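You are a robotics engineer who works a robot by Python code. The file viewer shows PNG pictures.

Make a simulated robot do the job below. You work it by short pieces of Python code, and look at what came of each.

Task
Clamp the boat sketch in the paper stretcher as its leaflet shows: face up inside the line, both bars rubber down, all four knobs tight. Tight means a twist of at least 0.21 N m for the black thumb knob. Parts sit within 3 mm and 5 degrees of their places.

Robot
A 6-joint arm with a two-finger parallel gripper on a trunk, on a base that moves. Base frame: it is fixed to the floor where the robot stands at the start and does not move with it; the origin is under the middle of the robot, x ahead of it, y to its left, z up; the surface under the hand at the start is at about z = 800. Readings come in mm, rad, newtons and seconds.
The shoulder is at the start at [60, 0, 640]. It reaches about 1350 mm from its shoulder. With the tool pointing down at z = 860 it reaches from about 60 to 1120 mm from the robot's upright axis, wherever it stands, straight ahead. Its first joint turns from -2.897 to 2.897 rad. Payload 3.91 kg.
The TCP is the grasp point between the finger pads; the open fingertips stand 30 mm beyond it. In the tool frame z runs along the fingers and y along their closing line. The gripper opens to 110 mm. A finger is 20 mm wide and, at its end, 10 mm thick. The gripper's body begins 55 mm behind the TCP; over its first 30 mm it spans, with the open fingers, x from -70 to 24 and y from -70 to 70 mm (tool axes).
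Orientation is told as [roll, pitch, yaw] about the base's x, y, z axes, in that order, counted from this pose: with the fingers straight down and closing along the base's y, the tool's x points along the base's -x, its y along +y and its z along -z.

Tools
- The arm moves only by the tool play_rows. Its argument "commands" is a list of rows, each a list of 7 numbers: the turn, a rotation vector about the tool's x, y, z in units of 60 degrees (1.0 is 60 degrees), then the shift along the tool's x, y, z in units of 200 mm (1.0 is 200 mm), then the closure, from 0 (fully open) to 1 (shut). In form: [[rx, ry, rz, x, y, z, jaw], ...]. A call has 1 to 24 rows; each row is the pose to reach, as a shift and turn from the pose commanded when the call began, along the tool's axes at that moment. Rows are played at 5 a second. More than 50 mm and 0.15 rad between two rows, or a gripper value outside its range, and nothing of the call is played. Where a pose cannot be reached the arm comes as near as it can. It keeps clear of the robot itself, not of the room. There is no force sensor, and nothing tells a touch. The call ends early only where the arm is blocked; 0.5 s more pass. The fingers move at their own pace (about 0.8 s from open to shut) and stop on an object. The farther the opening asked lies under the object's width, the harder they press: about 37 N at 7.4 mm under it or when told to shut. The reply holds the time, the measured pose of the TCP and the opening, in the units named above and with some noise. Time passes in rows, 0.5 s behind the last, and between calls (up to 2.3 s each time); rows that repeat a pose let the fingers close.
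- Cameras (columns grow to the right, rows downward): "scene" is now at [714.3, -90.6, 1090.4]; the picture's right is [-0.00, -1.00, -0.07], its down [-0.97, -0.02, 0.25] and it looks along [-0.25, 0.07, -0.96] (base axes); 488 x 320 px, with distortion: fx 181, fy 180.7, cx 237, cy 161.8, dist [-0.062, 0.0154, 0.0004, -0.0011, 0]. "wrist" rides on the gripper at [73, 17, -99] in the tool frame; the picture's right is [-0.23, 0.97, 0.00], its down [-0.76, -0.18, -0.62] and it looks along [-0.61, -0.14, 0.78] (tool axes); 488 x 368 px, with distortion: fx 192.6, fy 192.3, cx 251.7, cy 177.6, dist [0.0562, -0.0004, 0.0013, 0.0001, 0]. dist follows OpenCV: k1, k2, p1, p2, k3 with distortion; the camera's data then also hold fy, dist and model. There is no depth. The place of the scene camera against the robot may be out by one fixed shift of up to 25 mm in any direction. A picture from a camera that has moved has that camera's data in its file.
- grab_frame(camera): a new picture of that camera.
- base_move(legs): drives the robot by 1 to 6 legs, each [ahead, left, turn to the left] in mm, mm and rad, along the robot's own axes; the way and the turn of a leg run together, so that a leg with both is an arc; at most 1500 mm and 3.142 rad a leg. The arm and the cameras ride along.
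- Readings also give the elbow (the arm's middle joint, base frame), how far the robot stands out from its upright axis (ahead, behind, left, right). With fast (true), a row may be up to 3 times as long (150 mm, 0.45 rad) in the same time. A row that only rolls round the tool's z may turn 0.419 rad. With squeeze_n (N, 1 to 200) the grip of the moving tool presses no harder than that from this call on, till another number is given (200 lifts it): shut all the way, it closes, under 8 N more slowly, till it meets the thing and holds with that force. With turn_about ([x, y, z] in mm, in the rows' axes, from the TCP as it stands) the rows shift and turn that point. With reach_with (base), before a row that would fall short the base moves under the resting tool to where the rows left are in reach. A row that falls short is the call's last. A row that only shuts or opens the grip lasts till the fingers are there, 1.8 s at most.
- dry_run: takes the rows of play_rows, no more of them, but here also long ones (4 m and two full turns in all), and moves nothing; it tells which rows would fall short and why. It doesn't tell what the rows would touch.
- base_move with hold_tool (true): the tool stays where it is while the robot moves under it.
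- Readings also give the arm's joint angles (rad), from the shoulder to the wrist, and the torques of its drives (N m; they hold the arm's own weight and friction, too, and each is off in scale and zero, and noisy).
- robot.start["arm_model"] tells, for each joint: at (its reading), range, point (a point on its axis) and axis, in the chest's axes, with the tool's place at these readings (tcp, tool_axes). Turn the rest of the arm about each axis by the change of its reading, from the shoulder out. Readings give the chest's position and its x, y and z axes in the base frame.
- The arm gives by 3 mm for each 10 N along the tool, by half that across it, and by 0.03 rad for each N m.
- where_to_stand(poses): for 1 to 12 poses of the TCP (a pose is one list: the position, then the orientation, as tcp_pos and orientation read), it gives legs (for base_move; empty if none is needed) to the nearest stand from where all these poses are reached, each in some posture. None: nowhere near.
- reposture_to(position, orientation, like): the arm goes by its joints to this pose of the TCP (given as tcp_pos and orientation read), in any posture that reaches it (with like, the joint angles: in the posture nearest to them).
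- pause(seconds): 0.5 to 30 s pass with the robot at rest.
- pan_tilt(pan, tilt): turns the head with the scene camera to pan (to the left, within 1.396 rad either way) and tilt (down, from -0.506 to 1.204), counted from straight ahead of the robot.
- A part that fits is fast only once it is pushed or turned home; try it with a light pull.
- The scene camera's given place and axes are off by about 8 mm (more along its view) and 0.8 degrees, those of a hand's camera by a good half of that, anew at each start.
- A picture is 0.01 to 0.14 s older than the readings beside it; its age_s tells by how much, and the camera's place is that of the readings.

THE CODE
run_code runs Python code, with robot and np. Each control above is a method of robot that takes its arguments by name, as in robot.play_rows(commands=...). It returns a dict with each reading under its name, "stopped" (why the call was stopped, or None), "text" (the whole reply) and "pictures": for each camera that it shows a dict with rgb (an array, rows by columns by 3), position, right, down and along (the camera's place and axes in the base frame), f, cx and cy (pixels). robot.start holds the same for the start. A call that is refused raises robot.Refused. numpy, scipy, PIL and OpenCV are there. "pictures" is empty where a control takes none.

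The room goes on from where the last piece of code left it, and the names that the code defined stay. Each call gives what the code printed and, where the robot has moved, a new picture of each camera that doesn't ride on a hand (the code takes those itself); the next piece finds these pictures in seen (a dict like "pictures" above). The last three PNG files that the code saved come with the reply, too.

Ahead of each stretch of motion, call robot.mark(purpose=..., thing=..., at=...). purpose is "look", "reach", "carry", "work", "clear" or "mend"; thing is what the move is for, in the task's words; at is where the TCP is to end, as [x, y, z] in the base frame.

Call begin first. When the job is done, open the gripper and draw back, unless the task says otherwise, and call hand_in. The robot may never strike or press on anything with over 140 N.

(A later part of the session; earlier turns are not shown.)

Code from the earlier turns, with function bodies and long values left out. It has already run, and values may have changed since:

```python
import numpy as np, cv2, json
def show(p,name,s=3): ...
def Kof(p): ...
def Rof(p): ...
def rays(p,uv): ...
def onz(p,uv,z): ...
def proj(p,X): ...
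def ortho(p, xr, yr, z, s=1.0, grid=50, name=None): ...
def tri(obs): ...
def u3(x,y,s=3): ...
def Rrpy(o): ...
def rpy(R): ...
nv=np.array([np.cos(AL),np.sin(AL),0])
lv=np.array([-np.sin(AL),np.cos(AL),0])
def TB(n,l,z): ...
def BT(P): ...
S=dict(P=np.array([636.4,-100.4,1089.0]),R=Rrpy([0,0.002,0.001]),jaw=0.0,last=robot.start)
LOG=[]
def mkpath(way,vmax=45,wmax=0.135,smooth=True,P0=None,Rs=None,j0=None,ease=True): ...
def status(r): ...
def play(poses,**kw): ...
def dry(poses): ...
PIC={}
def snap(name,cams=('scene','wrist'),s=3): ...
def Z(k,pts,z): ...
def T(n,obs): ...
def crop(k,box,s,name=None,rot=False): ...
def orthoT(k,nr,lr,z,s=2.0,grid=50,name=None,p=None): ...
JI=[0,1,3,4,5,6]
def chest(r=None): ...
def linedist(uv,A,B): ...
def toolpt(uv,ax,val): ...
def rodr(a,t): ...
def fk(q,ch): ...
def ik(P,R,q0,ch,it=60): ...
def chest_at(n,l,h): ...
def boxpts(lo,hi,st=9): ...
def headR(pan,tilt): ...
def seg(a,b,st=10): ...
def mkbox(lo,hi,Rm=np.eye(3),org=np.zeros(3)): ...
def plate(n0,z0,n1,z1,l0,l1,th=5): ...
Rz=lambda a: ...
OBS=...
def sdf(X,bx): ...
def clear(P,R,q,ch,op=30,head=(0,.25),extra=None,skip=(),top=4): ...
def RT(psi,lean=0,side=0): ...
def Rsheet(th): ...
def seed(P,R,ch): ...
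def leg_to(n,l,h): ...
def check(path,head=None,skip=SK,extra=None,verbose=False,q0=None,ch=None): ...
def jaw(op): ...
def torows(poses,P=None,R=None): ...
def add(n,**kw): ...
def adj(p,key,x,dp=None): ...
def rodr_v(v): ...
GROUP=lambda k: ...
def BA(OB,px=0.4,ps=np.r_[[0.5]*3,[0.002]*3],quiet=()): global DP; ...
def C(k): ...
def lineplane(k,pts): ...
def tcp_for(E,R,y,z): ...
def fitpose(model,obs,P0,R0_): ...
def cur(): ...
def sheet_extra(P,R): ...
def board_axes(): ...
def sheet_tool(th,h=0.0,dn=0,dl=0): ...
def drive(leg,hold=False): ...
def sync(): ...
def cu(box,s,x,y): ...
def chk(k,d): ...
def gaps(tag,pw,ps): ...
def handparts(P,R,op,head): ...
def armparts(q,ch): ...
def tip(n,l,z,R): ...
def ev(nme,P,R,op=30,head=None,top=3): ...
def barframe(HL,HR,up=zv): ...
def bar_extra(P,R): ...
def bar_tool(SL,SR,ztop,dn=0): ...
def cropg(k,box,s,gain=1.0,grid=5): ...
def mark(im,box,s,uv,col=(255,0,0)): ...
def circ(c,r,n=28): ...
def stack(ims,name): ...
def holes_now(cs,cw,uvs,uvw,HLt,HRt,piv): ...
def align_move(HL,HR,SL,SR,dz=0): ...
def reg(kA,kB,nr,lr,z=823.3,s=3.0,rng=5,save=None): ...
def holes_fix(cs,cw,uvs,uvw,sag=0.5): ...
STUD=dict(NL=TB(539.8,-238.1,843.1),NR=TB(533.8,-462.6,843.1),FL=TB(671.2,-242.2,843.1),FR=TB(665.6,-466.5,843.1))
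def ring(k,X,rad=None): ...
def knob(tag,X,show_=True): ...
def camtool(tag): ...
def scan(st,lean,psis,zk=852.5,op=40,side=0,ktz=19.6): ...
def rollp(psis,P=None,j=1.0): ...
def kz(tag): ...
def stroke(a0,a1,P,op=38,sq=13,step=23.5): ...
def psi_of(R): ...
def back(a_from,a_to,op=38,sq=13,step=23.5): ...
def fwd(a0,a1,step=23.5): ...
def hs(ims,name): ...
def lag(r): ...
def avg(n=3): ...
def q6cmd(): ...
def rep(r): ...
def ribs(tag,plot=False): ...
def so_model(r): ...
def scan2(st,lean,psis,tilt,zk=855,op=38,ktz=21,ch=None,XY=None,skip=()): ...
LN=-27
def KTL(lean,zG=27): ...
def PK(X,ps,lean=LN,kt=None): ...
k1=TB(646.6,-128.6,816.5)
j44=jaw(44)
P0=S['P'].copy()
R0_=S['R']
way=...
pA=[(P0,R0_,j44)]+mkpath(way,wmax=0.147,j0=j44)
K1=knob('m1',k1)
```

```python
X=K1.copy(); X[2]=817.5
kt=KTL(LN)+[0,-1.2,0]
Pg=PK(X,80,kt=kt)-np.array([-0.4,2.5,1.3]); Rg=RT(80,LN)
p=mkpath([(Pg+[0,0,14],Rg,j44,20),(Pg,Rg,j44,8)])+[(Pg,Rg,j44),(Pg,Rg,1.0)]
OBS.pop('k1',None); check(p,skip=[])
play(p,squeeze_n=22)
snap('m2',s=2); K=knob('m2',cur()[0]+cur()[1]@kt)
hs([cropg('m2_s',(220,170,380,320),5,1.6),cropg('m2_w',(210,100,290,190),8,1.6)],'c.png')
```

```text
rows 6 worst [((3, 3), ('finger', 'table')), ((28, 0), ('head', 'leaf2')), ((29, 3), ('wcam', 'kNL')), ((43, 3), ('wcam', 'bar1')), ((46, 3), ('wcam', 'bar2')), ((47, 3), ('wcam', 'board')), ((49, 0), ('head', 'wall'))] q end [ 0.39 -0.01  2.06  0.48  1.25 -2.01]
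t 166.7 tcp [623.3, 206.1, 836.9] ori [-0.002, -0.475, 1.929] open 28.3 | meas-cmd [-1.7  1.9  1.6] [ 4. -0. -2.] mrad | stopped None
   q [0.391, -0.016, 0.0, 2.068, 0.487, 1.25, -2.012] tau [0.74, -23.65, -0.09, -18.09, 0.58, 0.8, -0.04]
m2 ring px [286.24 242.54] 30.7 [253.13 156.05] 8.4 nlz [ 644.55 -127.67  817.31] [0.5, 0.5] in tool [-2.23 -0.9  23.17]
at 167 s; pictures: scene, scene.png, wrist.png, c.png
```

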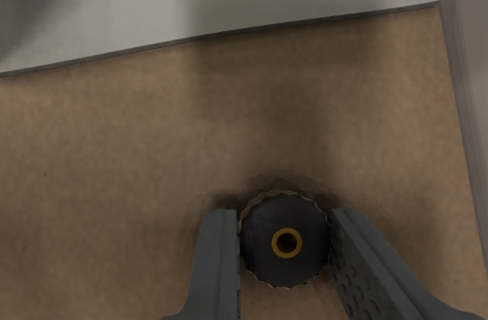

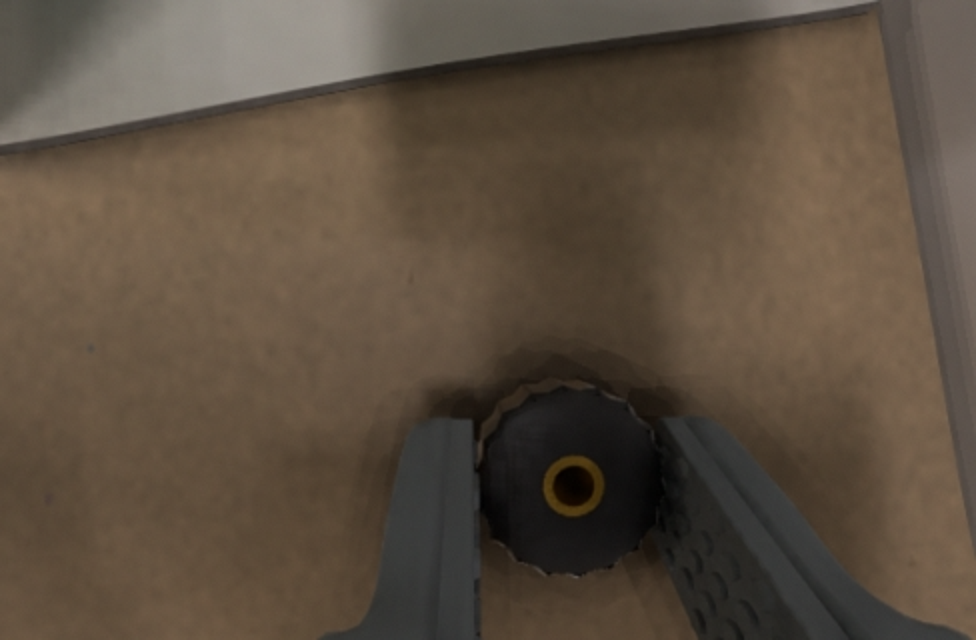

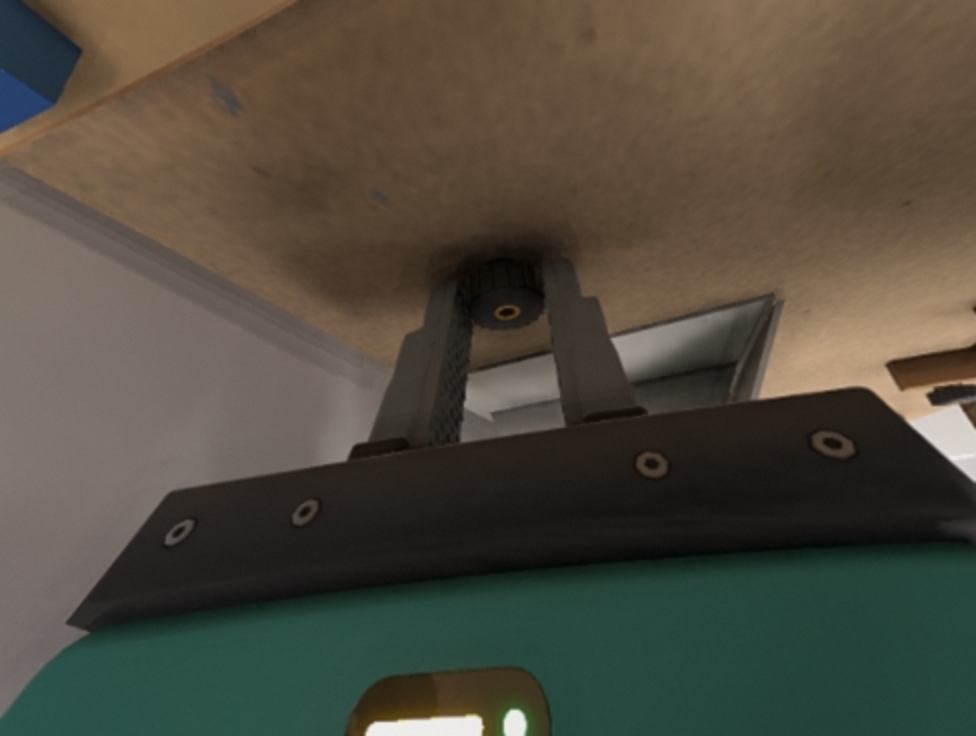

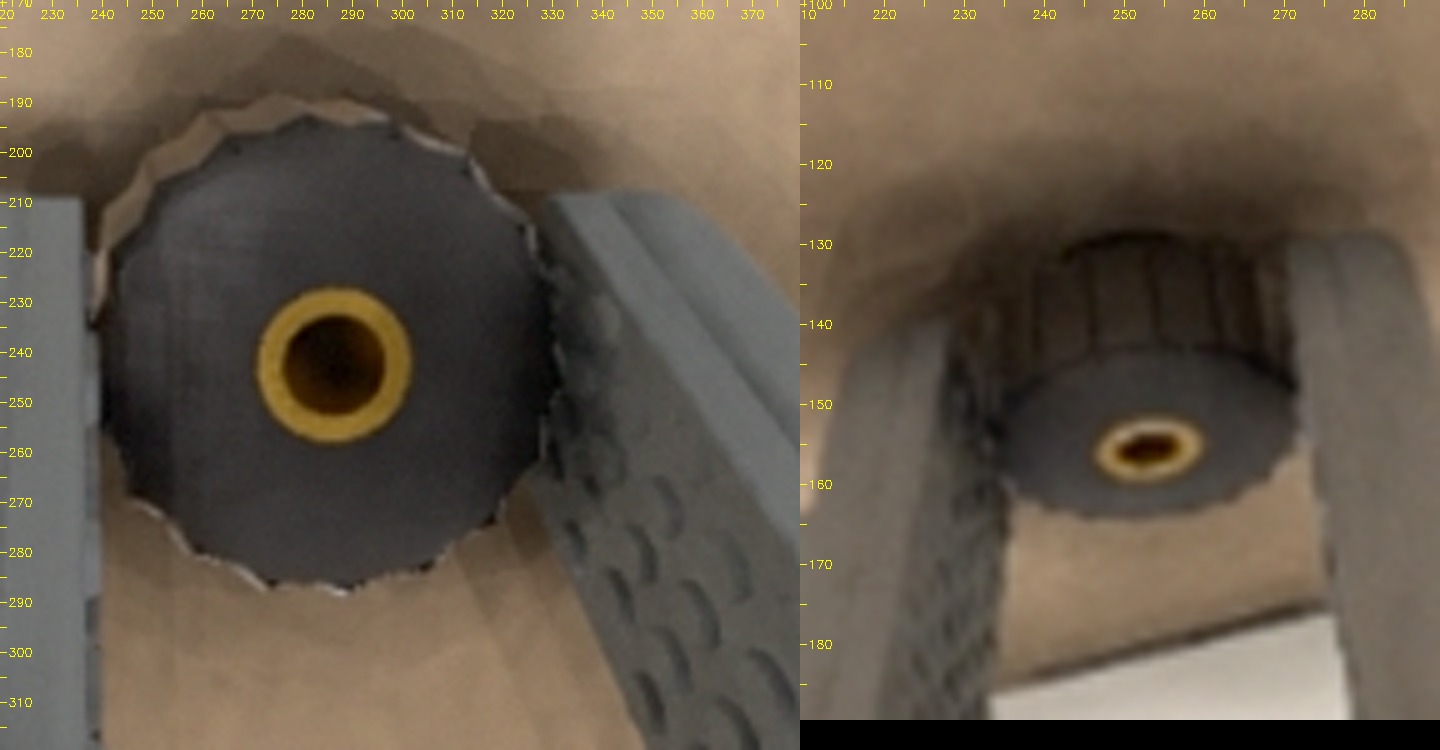

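```python
kt=np.array([-2.25,-0.95,23.1])
FLg=STUD['FL']+1.3*nv+0.4*lv; u80=-RT(80)[:,0]
H=np.r_[(FLg-17*u80)[:2],892.]
robot.mark(purpose='carry',thing='thumb knob (rear left)',at=[float(x) for x in PK(np.r_[FLg[:2],859.],80,kt=kt)])
P0=S['P'].copy(); PH=PK(H,80,kt=kt)-np.array([-0.5,1.5,1.3])
p=mkpath([(P0+[0,0,45],Rg,1.0,25),(0.55*P0+0.45*PH+[0,0,42],Rg,1.0,35),(PH,Rg,1.0,25)])
ex=lambda P,R:{'knob':(P+R@kt+boxpts([-11,-11,-18],[11,11,0]),0)}
check(p[2:],extra=ex); print([np.round(BT(a[0])) for a in p])
play(p)
snap('m3',s=3); K=knob('m3',cur()[0]+cur()[1]@kt)
print(proj(C('m3_s'),FLg+[0,0,0.8]),proj(C('m3_w'),FLg+[0,0,0.8]))
```

```text
rows 5 worst [((22, 4), ('head', 'wall')), ((24, 4), ('rail', 'wall')), ((26, 4), ('wrist', 'wall')), ((29, 4), ('body', 'wall')), ((30, 3), ('knob', 'sFL')), ((36, 3), ('finger', 'sFL')), ((36, 4), ('knob', 'bar2'))] q end [ 0.57  0.09  1.81  0.43  1.46 -2.09]
[array([ 642., -142.,  861.]), array([ 642., -143.,  882.]), array([ 647., -168.,  902.]), array([ 653., -203.,  911.]), array([ 658., -228.,  911.]), array([ 662., -251.,  911.]), array([ 666., -272.,  910.])]
t 168.6 tcp [710.6, 106.2, 913.5] ori [-0.001, -0.477, 1.93] open 28.3 | meas-cmd [-1.3  1.4  3.2] [ 6.  1. -1.] mrad | stopped None
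   q [0.565, 0.08, 0.0, 1.813, 0.435, 1.463, -2.087] tau [0.99, -30.51, 0.09, -19.13, 0.61, 0.73, -0.11]
m3 ring px [286.19 242.37] 30.6 [253.08 155.98] 8.2 nlz [ 668.78 -258.09  893.22] [1.0, 1.0] in tool [-1.85 -0.88 23.79]
[[265.48 176.19]] [[250.84 117.63]]
at 169 s; pictures: scene, scene.png, wrist.png
```

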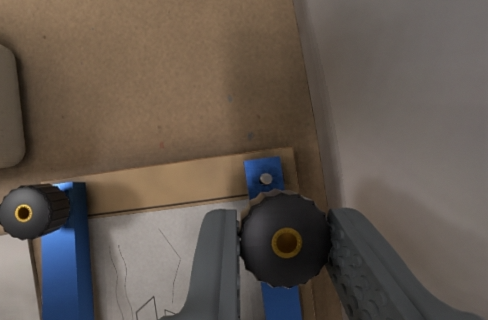

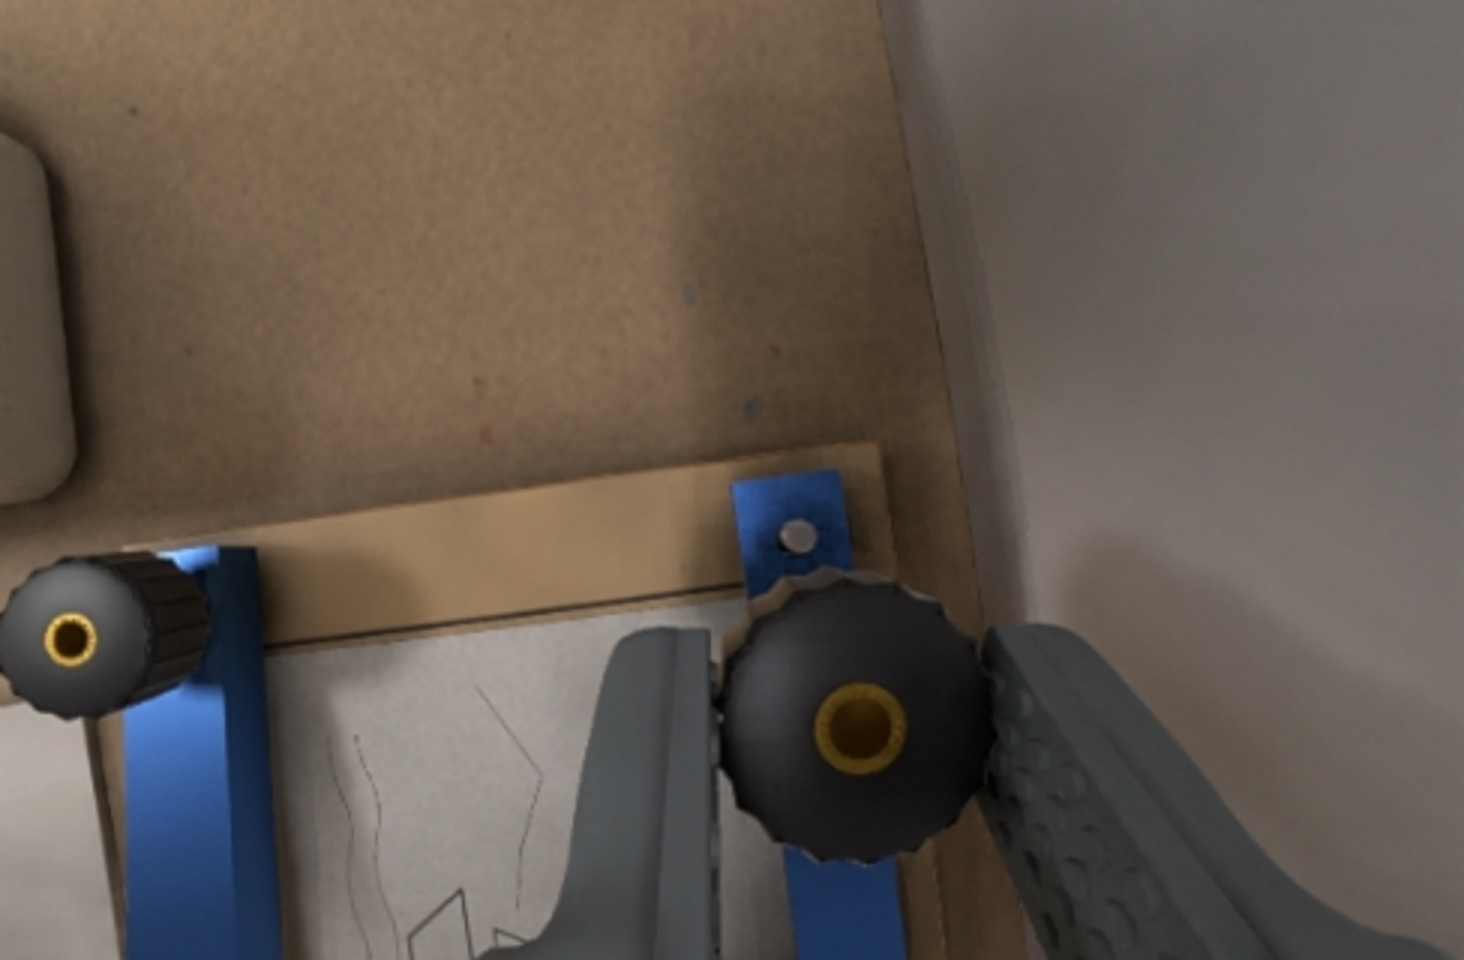

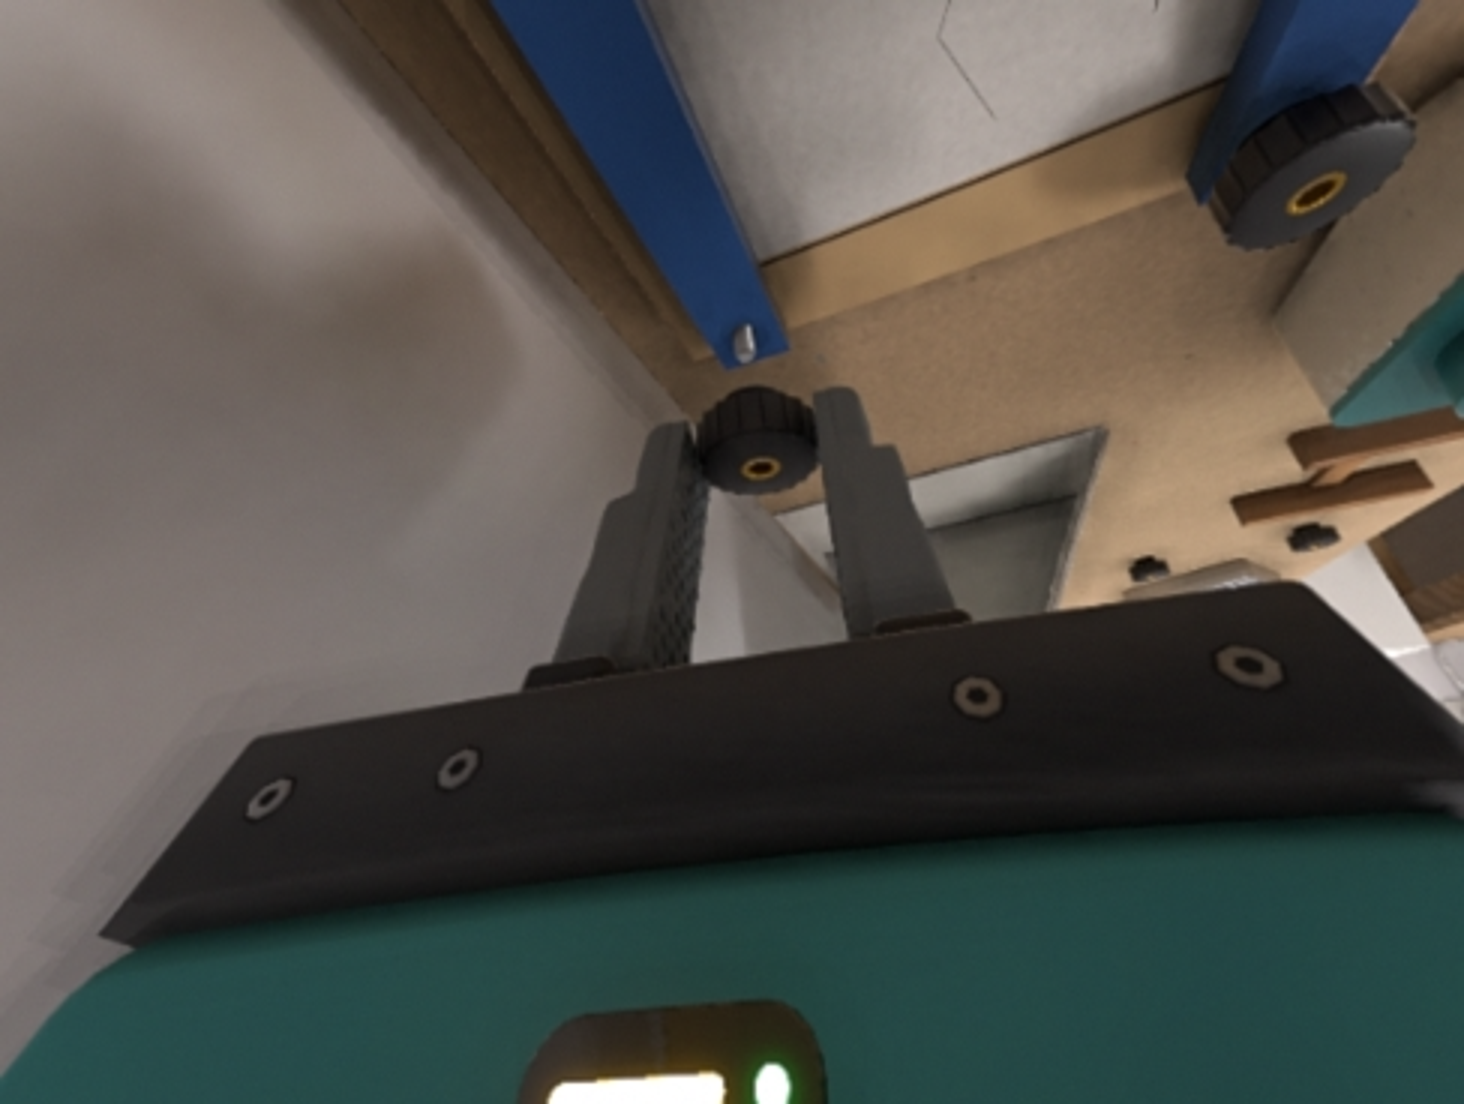

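```python
hs([cropg('m3_s',(246,158,286,198),18,1.6),cropg('m3_w',(230,96,270,136),18,1.6)],'c.png')
SF=T('FL',dict(m3_s=(798.5,536),m3_w=(745,356))); print(BT(K), SF-K)
```

```text
FL nlz [ 673.57 -243.16  844.76] [1.2, 1.2]
[ 668.78 -258.09  893.22] [ -3.48  15.3  -48.46]
at 169 s; pictures: c.png
```

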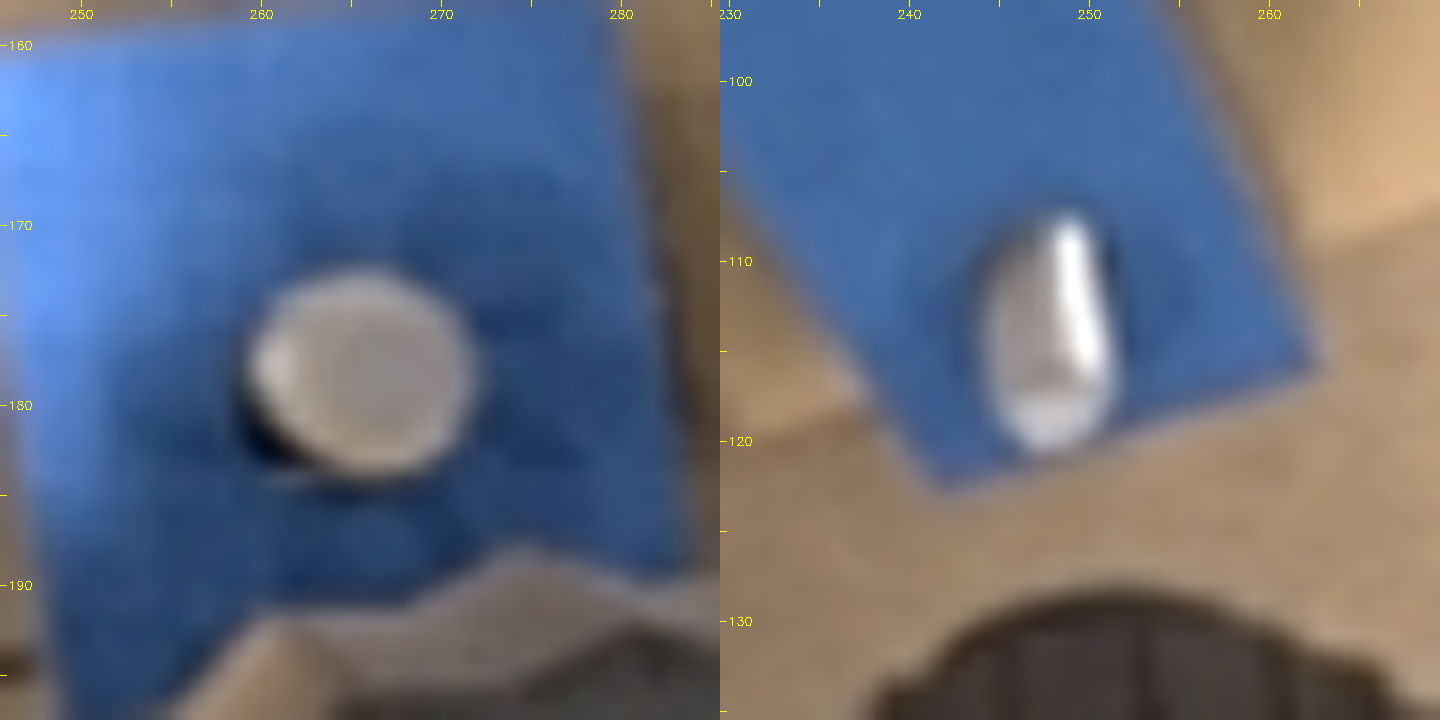

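```python
SF=T('FL',dict(m3_s=(266.2*3+1,178.4*3+1),m3_w=(248.1*3+1,118.9*3+1)))
Pm,Rm=cur(); d=SF+[0,0,21.0]-K; tgt=Pm+d
P1=S['P']+d+[0,0,1.3]
p=mkpath([(P1+[0,0,8],Rg,1.0,14),(P1,Rg,1.0,6)])
play(p)
snap('m4',s=0); K=knob('m4',cur()[0]+cur()[1]@kt)
print('tcp err',cur()[0]-tgt,'knob-stud',K-SF, proj(C('m4_w'),SF))
hs([cropg('m4_s',(200,150,380,320),4,1.6),cropg('m4_w',(220,105,285,175),11,1.8)],'c.png')
```

```text
FL nlz [ 673.61 -243.16  845.41] [1.2, 1.2]
t 169.7 tcp [706.9, 121.0, 886.1] ori [-0.002, -0.473, 1.93] open 28.3 | meas-cmd [-1.6  0.9  1.3] [ 2. -1. -1.] mrad | stopped None
   q [0.541, 0.087, 0.0, 1.855, 0.443, 1.408, -2.087] tau [1.48, -31.65, 0.31, -18.35, 0.6, 0.61, -0.11]
m4 ring px [286.21 242.47] 30.6 [253.17 155.95] 8.1 nlz [ 673.73 -243.61  867.47] [0.7, 0.7] in tool [-2.67 -1.48 22.3 ]
tcp err [-0.25 -0.52 -0.6 ] knob-stud [ 0.34 -0.33 22.06] [[251.27 130.6 ]]
at 170 s; pictures: scene, c.png
```

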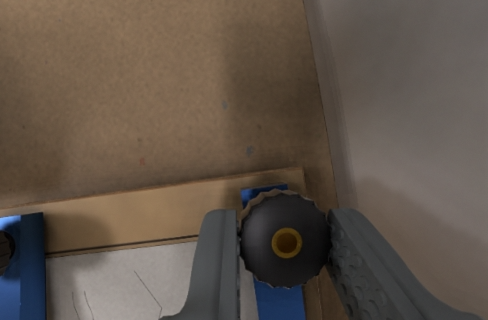

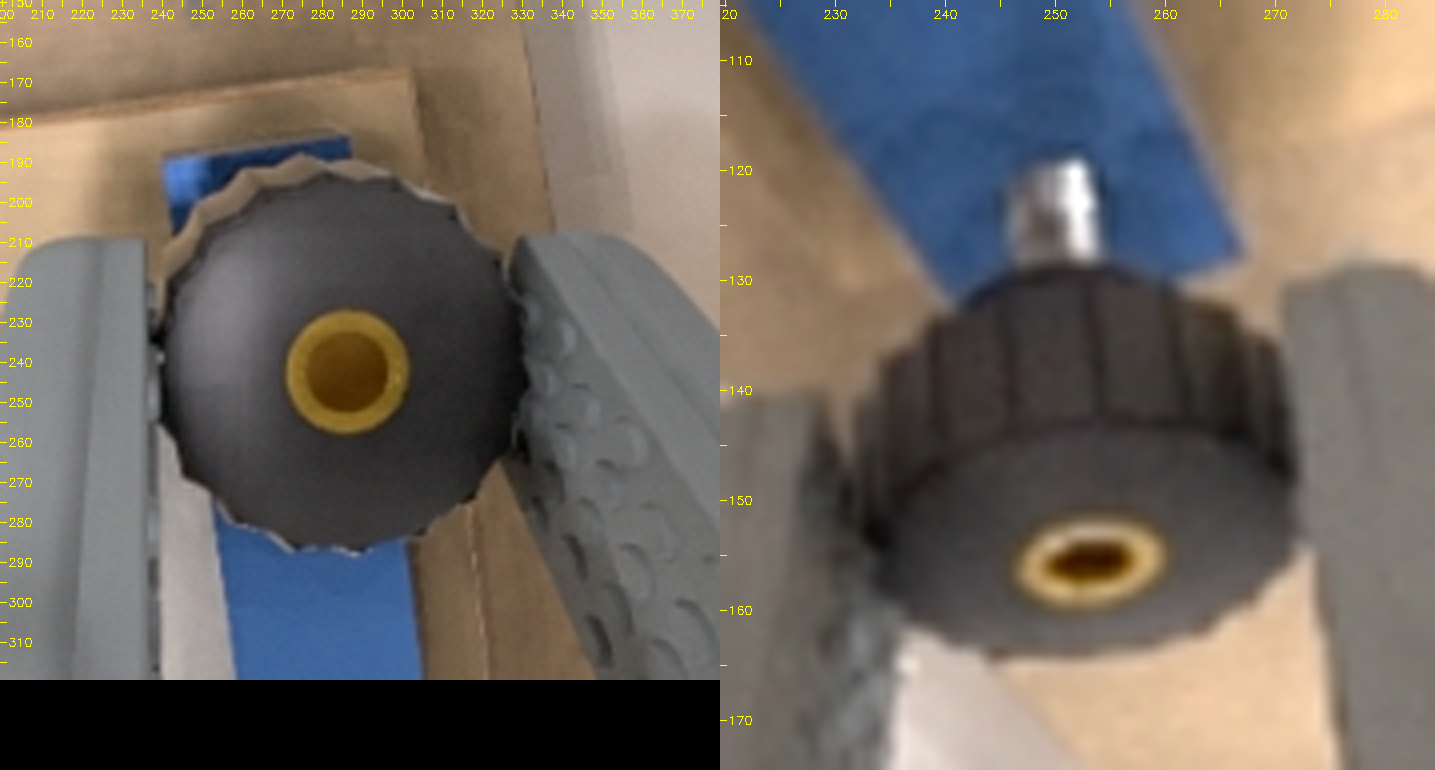

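```python
P1=S['P']+0.4*nv+0.3*lv+[0,0,-9.0]
play(mkpath([(P1,Rg,1.0)],vmax=3.2))
snap('m5',s=0); K=knob('m5',cur()[0]+cur()[1]@kt); print(BT(cur()[0]+cur()[1]@kt), S['last']['stands out'])
hs([cropg('m5_s',(200,150,380,320),4,1.6),cropg('m5_w',(220,105,285,175),11,1.8)],'c.png')
```

```text
t 170.6 tcp [707.2, 122.6, 878.2] ori [0.001, -0.476, 1.933] open 28.8 | meas-cmd [-1.5  2.1  2.4] [4. 3. 3.] mrad | stopped None
   q [0.541, 0.093, 0.0, 1.864, 0.443, 1.398, -2.093] tau [1.93, -29.91, 0.09, -18.8, 0.33, 0.39, -0.03]
m5 ring px [286.04 242.03] 30.5 [253.09 156.  ] 8.2 nlz [ 674.61 -242.88  859.02] [1.0, 1.0] in tool [-1.88 -1.47 22.55]
[ 674.19 -242.23  858.7 ] [667.0, 305.0, 305.0, 397.0]
at 171 s; pictures: scene, c.png
```

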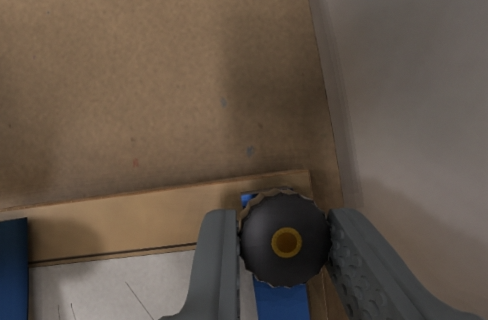

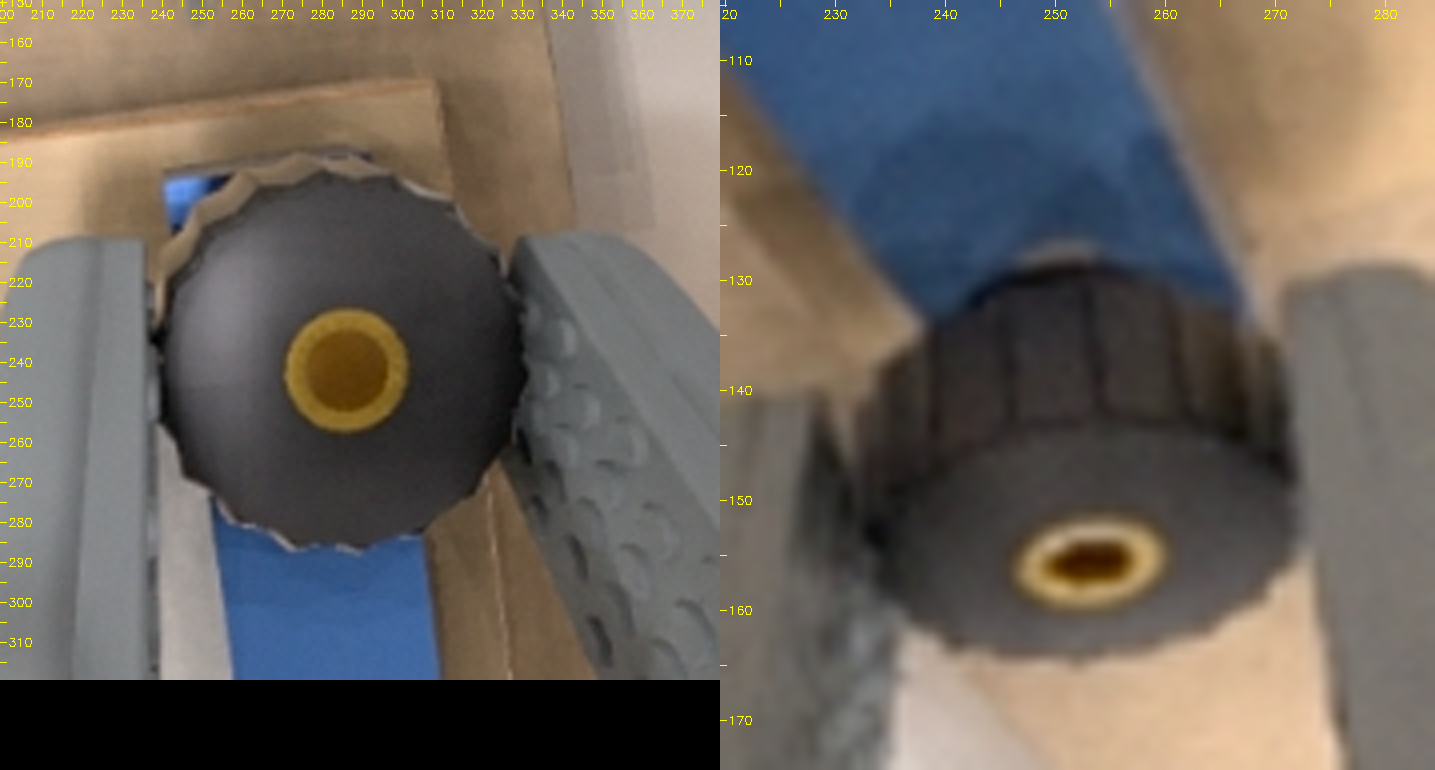

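```python
robot.mark(purpose='work',thing='thumb knob (rear left)',at=[float(x) for x in cur()[0]])
r=robot.pan_tilt(pan=0.0,tilt=0.61); LOG.append(r); S['last']=r; print(r['head pan, tilt'],r['stands out'],so_model(r),r['tcp_pos'],r['opening'])
ktp=np.array([-2.2,-0.4,23.0]); Xc=S['P']+S['R']@ktp
def prec(a0,a1,X0,X1,j,step=8.45):
    n=int(np.ceil(abs(a1-a0)/step-1e-9)); 
    return [(PK(X0+(X1-X0)*s,a0+(a1-a0)*s,kt=ktp),RT(a0+(a1-a0)*s,LN),j) for s in np.linspace(0,1,n+1)[1:]]
full=prec(80,-86,Xc+[0,0,-1.0],Xc+[0,0,-1.5],1.0); check(full,skip=[('finger',o) for o in ('bar2','board','table','sFL')])
r=play(full[:3]); print(psi_of(S['R']),r['stands out'],so_model(r))
snap('m6',s=2)
```

```text
[-0.002, 0.529] [667.0, 305.0, 305.0, 397.0] ('head', 664, 'wrist', 389) [707.2, 122.6, 878.2] 28.5
rows 20 worst [((8, 3), ('head', 'wall')), ((17, 19), ('rail', 'wall')), ((22, 19), ('body', 'wall')), ((22, 19), ('wrist', 'wall')), ((26, 5), ('fore', 'leaf1')), ((26, 19), ('wrist', 'leaf2')), ((35, 19), ('flange', 'wall'))] q end [ 0.2  -0.02  2.   -0.52  1.07  1.5 ]
t 172.7 tcp [702.7, 121.7, 878.3] ori [-0.001, -0.481, 1.496] open 28.5 | meas-cmd [-0.6  1.7  3.6] [10. -2. -0.] mrad | stopped None
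   q [0.555, 0.021, 0.0, 1.95, 0.517, 1.208, -1.747] tau [1.75, -22.66, -0.2, -15.94, 0.1, -0.11, -0.05]
55.1 [666.0, 305.0, 305.0, 382.0] ('head', 674, 'wrist', 370)
at 173 s; pictures: scene, scene.png, wrist.png
```

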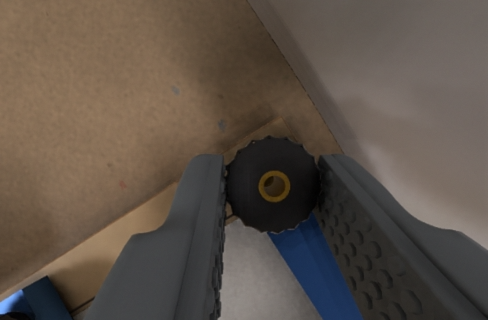

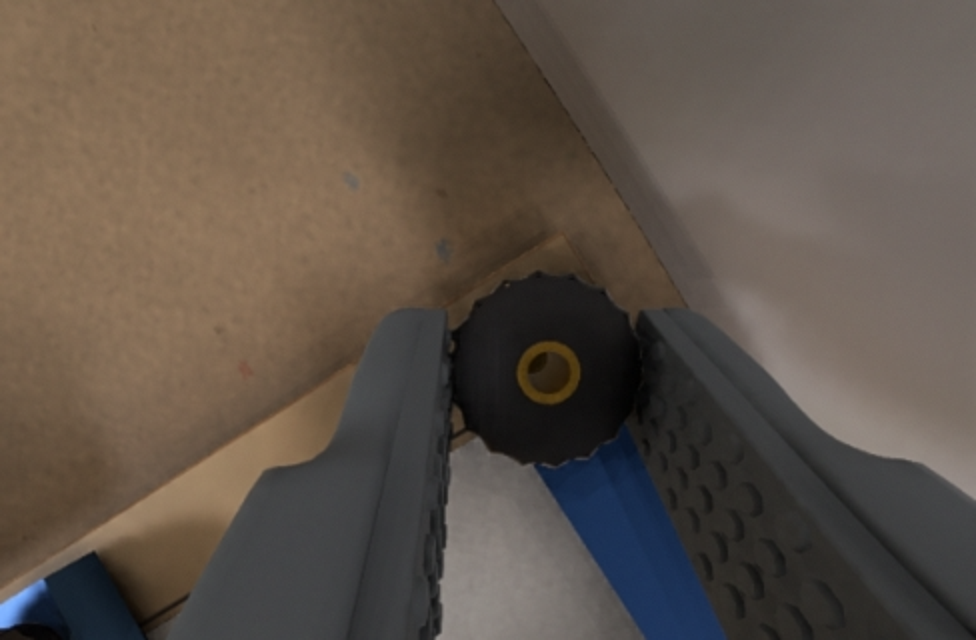

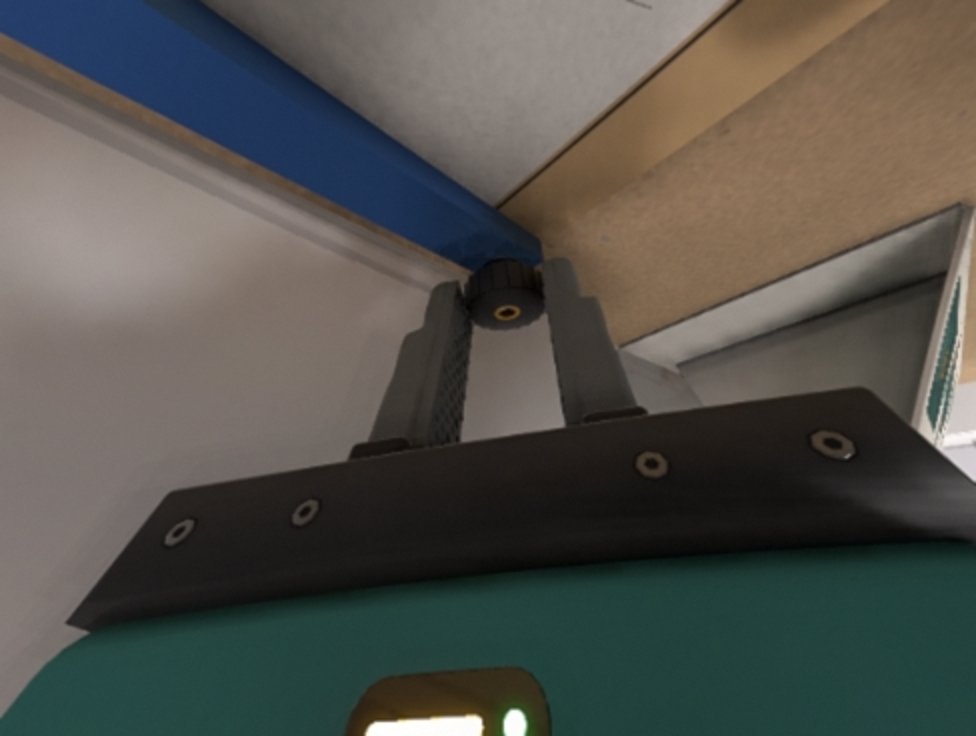

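```python
print(LOG[-2]['text']); print(LOG[-2]['stopped']); print(LOG[-1]['text'])
```

```text
t: 171.7
tcp_pos: [707.2, 122.6, 878.2]
orientation: [0.001, -0.476, 1.933]
opening: 28.5
joint angles: [0.541, 0.093, 0.0, 1.864, 0.443, 1.398, -2.093]
joint torques: [1.56, -29.38, 0.05, -18.46, 0.46, 0.02, -0.06]
elbow: [214.9, 53.6, 1225.8]
robot x, y, heading: [63.2, 26.3, 0.507]
stands out: [667.0, 305.0, 305.0, 397.0]
chest position: [115.5, 56.4, 638.4]
chest axes: [[0.8758, 0.4827, -0.0028], [-0.4827, 0.8758, 0.0011], [0.003, 0.0004, 1.0]]
head pan, tilt: [-0.002, 0.529]
cut short: leg 1
None
t: 172.7
tcp_pos: [702.7, 121.7, 878.3]
orientation: [-0.001, -0.481, 1.496]
opening: 28.5
joint angles: [0.555, 0.021, 0.0, 1.95, 0.517, 1.208, -1.747]
joint torques: [1.75, -22.66, -0.2, -15.94, 0.1, -0.11, -0.05]
elbow: [172.3, 51.0, 1233.2]
joints allow a turn about the tool's z of: [4.712, -1.222]
robot x, y, heading: [63.2, 26.3, 0.507]
stands out: [666.0, 305.0, 305.0, 382.0]
chest position: [114.9, 58.0, 639.5]
chest axes: [[0.8758, 0.4827, -0.0022], [-0.4827, 0.8758, 0.0008], [0.0023, 0.0004, 1.0]]
head pan, tilt: [-0.002, 0.529]
at 173 s; pictures: none, as the robot has not moved
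```

```python
r=play(full[3:]); rep(r); print(r['stands out'],so_model(r)); print('knob by tcp',BT(cur()[0]+cur()[1]@ktp))
snap('m7',s=2)
try: K=knob('m7',cur()[0]+cur()[1]@kt)
except Exception as e: print(e)
hs([cropg('m7_s',(140,130,320,300),4,1.6),cropg('m7_w',(220,105,285,175),11,1.8)],'c.png')
```

```text
t 176.7 tcp [695.8, 145.2, 877.4] ori [0.004, -0.474, -0.971] open 28.3 | meas-cmd [-2.2  2.5  3.1] [-0. -4. -2.] mrad | stopped None
   q [0.202, -0.026, 0.0, 2.0, -0.515, 1.075, 1.499] tau [0.62, -21.65, -0.1, -15.83, -0.43, 0.43, -0.05]
   psi -86 tau6 0.05 lag 3.6 dq6 3.8 open 28.3
[668.0, 305.0, 305.0, 305.0] ('rail', 665, 'head', 263)
knob by tcp [ 673.33 -241.66  857.94]
m7 ring px [206.87 238.61] 30.6 [253.05 156.57] 7.8 nlz [ 673.46 -243.23  858.4 ] [0.3, 0.3] in tool [-3.81 -0.37 23.31]
at 177 s; pictures: scene, scene.png, wrist.png, c.png
```

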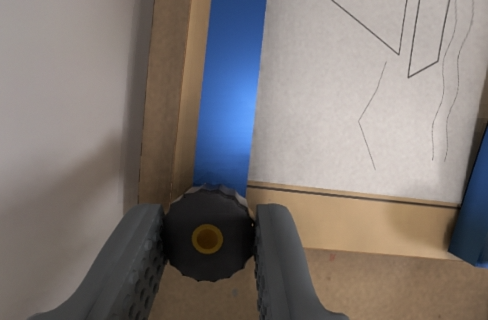

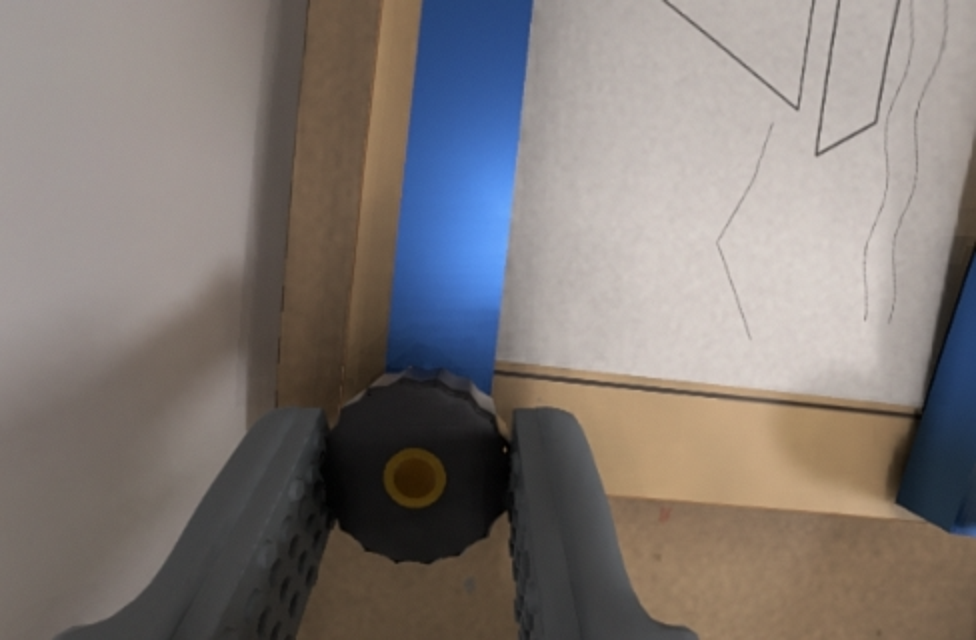

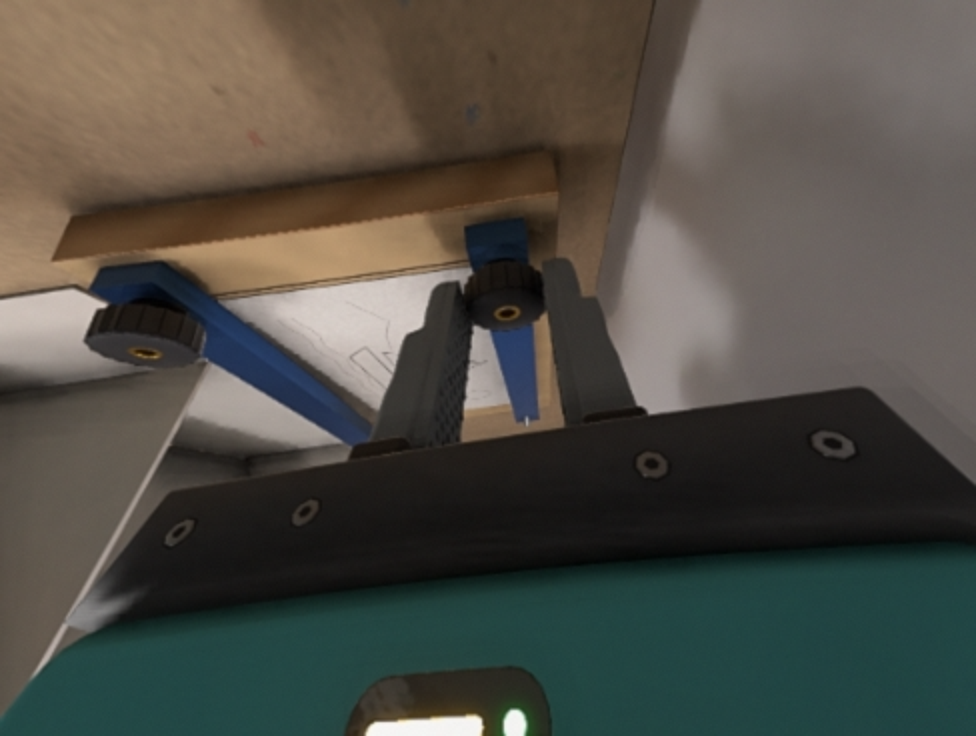

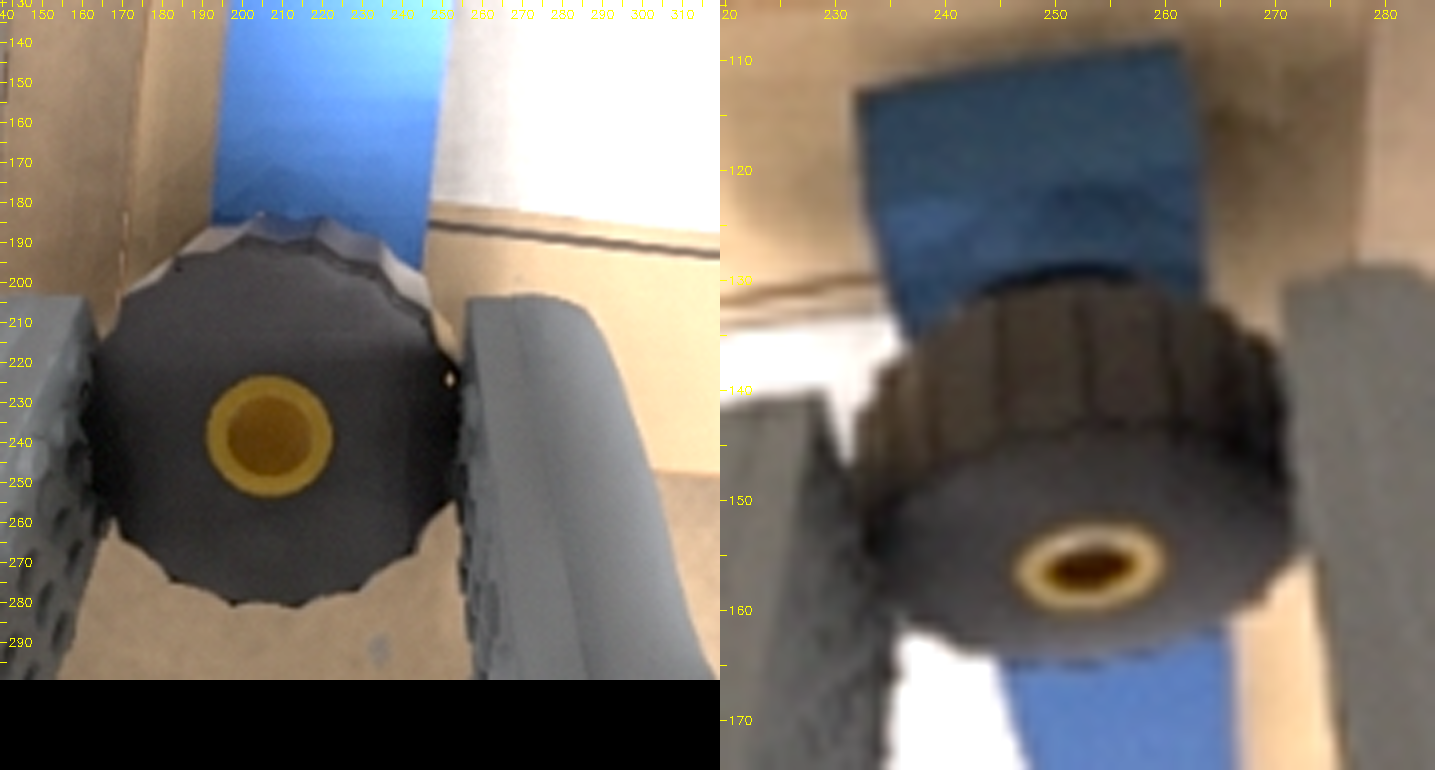

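```python
Xw=Xc+[0,0,-1.5]; j40=jaw(40); A0,A1=82,-86
def kinfo(tag):
    Pm,Rm=cur()
    try:
        Y=knob(tag,Pm+Rm@kt,show_=False); return 'knob %s in tool %s'%(np.round(BT(Y),1),np.round(Rm.T@(Y-Pm),1))
    except Exception as e: return 'no ring'
def ribs2(tag):
    k=tag+'_w'; c=C(k); Pm=np.array(PIC[k]['reading']['tcp_pos']); Rm=Rrpy(PIC[k]['reading']['orientation'])
    X=knob(tag,Pm+Rm@kt,show_=False); uv=ring(k,X)[0]; X=onz(c,[uv],X[2])[0]; d=c['position']-X; a0=np.arctan2(d[1],d[0])
    th=np.radians(np.arange(-50,50.1,1)); g=PIC[k]['rgb'].astype(np.float32).mean(2); prof=[]
    for dz in (-3.5,-5,-6.5,-8):
        pts=X+np.c_[14.3*np.cos(a0+th),14.3*np.sin(a0+th),dz+0*th]; u=proj(c,pts).astype(np.float32)
        prof.append(cv2.remap(g,u[None,:,0],u[None,:,1],cv2.INTER_CUBIC)[0])
    pr=np.mean(prof,0); pr=pr-np.polyval(np.polyfit(th,pr,5),th); w=np.hanning(len(th)); F=(pr*w*np.exp(1j*18*th)).sum()
    ph=np.angle(-F)/18
    return np.round([np.degrees(ph)%20, np.degrees(a0+ph)%20, abs(F)/w.sum()],1)
print([ribs2(k) for k in ('m5','m6','m7')])
def farstroke(tag,sq=13,a1=None,Xn=None):
    global Xw
    a=psi_of(S['R']); Xn=Xw if Xn is None else Xn
    r=play([(S['P'].copy(),S['R'],j40)]+prec(a,A0,Xw,Xn,j40)+[(PK(Xn,A0,kt=ktp),RT(A0,LN),1.0)],squeeze_n=sq); Xw=Xn
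    if r['stopped']: return r
    snap(tag+'a',s=0); print('   ',kinfo(tag+'a'),ribs2(tag+'a'))
    r=play(prec(A0,A1 if a1 is None else a1,Xw,Xw,1.0)); rep(r)
    snap(tag+'b',s=0); print('   ',kinfo(tag+'b'),ribs2(tag+'b'),r['stands out'][0])
    return r
NF=1
for i in range(2):
    NF+=1; r=farstroke('n%d'%NF)
    if r['stopped']: break
show(PIC['n%db_w'%NF],'wrist.png',2)
```

```text
[array([13. , 16. ,  1.2]), array([13.5, 11.6,  1.2]), array([13.6, 10.2,  1.1])]
t 182.8 tcp [707.4, 121.9, 876.0] ori [-0.002, -0.476, 1.971] open 28.3 | meas-cmd [-1.7  1.2  1.7] [5. 0. 5.] mrad | stopped None
   q [0.538, 0.098, 0.0, 1.862, 0.436, 1.405, -2.126] tau [3.19, -29.68, 0.11, -17.8, 0.15, 0.47, -0.05]
    knob [ 675.1 -243.2  858.4] in tool [-3.  -2.5 21.4] [ 6.7 11.6  0.8]
t 187.3 tcp [696.2, 143.9, 875.7] ori [-0.004, -0.476, -0.972] open 28.2 | meas-cmd [-1.8  1.2  1.4] [-6.  0. -7.] mrad | stopped None
   q [0.201, -0.024, 0.0, 2.0, -0.524, 1.079, 1.51] tau [-1.69, -20.86, -0.08, -18.38, -0.01, -0.95, 0.0]
   psi -86 tau6 0.10 lag 4.5 dq6 14.3 open 28.2
    knob [ 672.6 -243.2  858.2] in tool [-3.2 -0.6 21.3] [5.1 1.4 1. ] 668.0
t 193.6 tcp [708.8, 122.9, 873.9] ori [0.0, -0.472, 1.969] open 28.8 | meas-cmd [-0.3  2.2 -0.4] [1. 0. 4.] mrad | stopped None
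   q [0.538, 0.098, 0.0, 1.862, 0.435, 1.405, -2.124] tau [0.8, -33.49, 0.45, -19.39, 1.08, 0.96, -0.09]
    knob [ 674.2 -242.8  858.4] in tool [-3.9  0.1 19.4] [15.8  0.8  1. ]
t 198.0 tcp [697.4, 144.0, 875.0] ori [-0.002, -0.469, -0.965] open 28.8 | meas-cmd [-0.6  1.3  0.7] [1. 3. 1.] mrad | stopped None
   q [0.204, -0.026, 0.0, 2.002, -0.513, 1.072, 1.494] tau [0.9, -24.85, 0.24, -21.19, -0.77, -0.06, -0.06]
   psi -86 tau6 0.04 lag -1.7 dq6 -3.7 open 28.8
    knob [ 673.5 -243.9  857.4] in tool [-3.5 -1.  21.5] [16.  12.8  1.1] 669.0
at 198 s; pictures: scene, wrist.png
```

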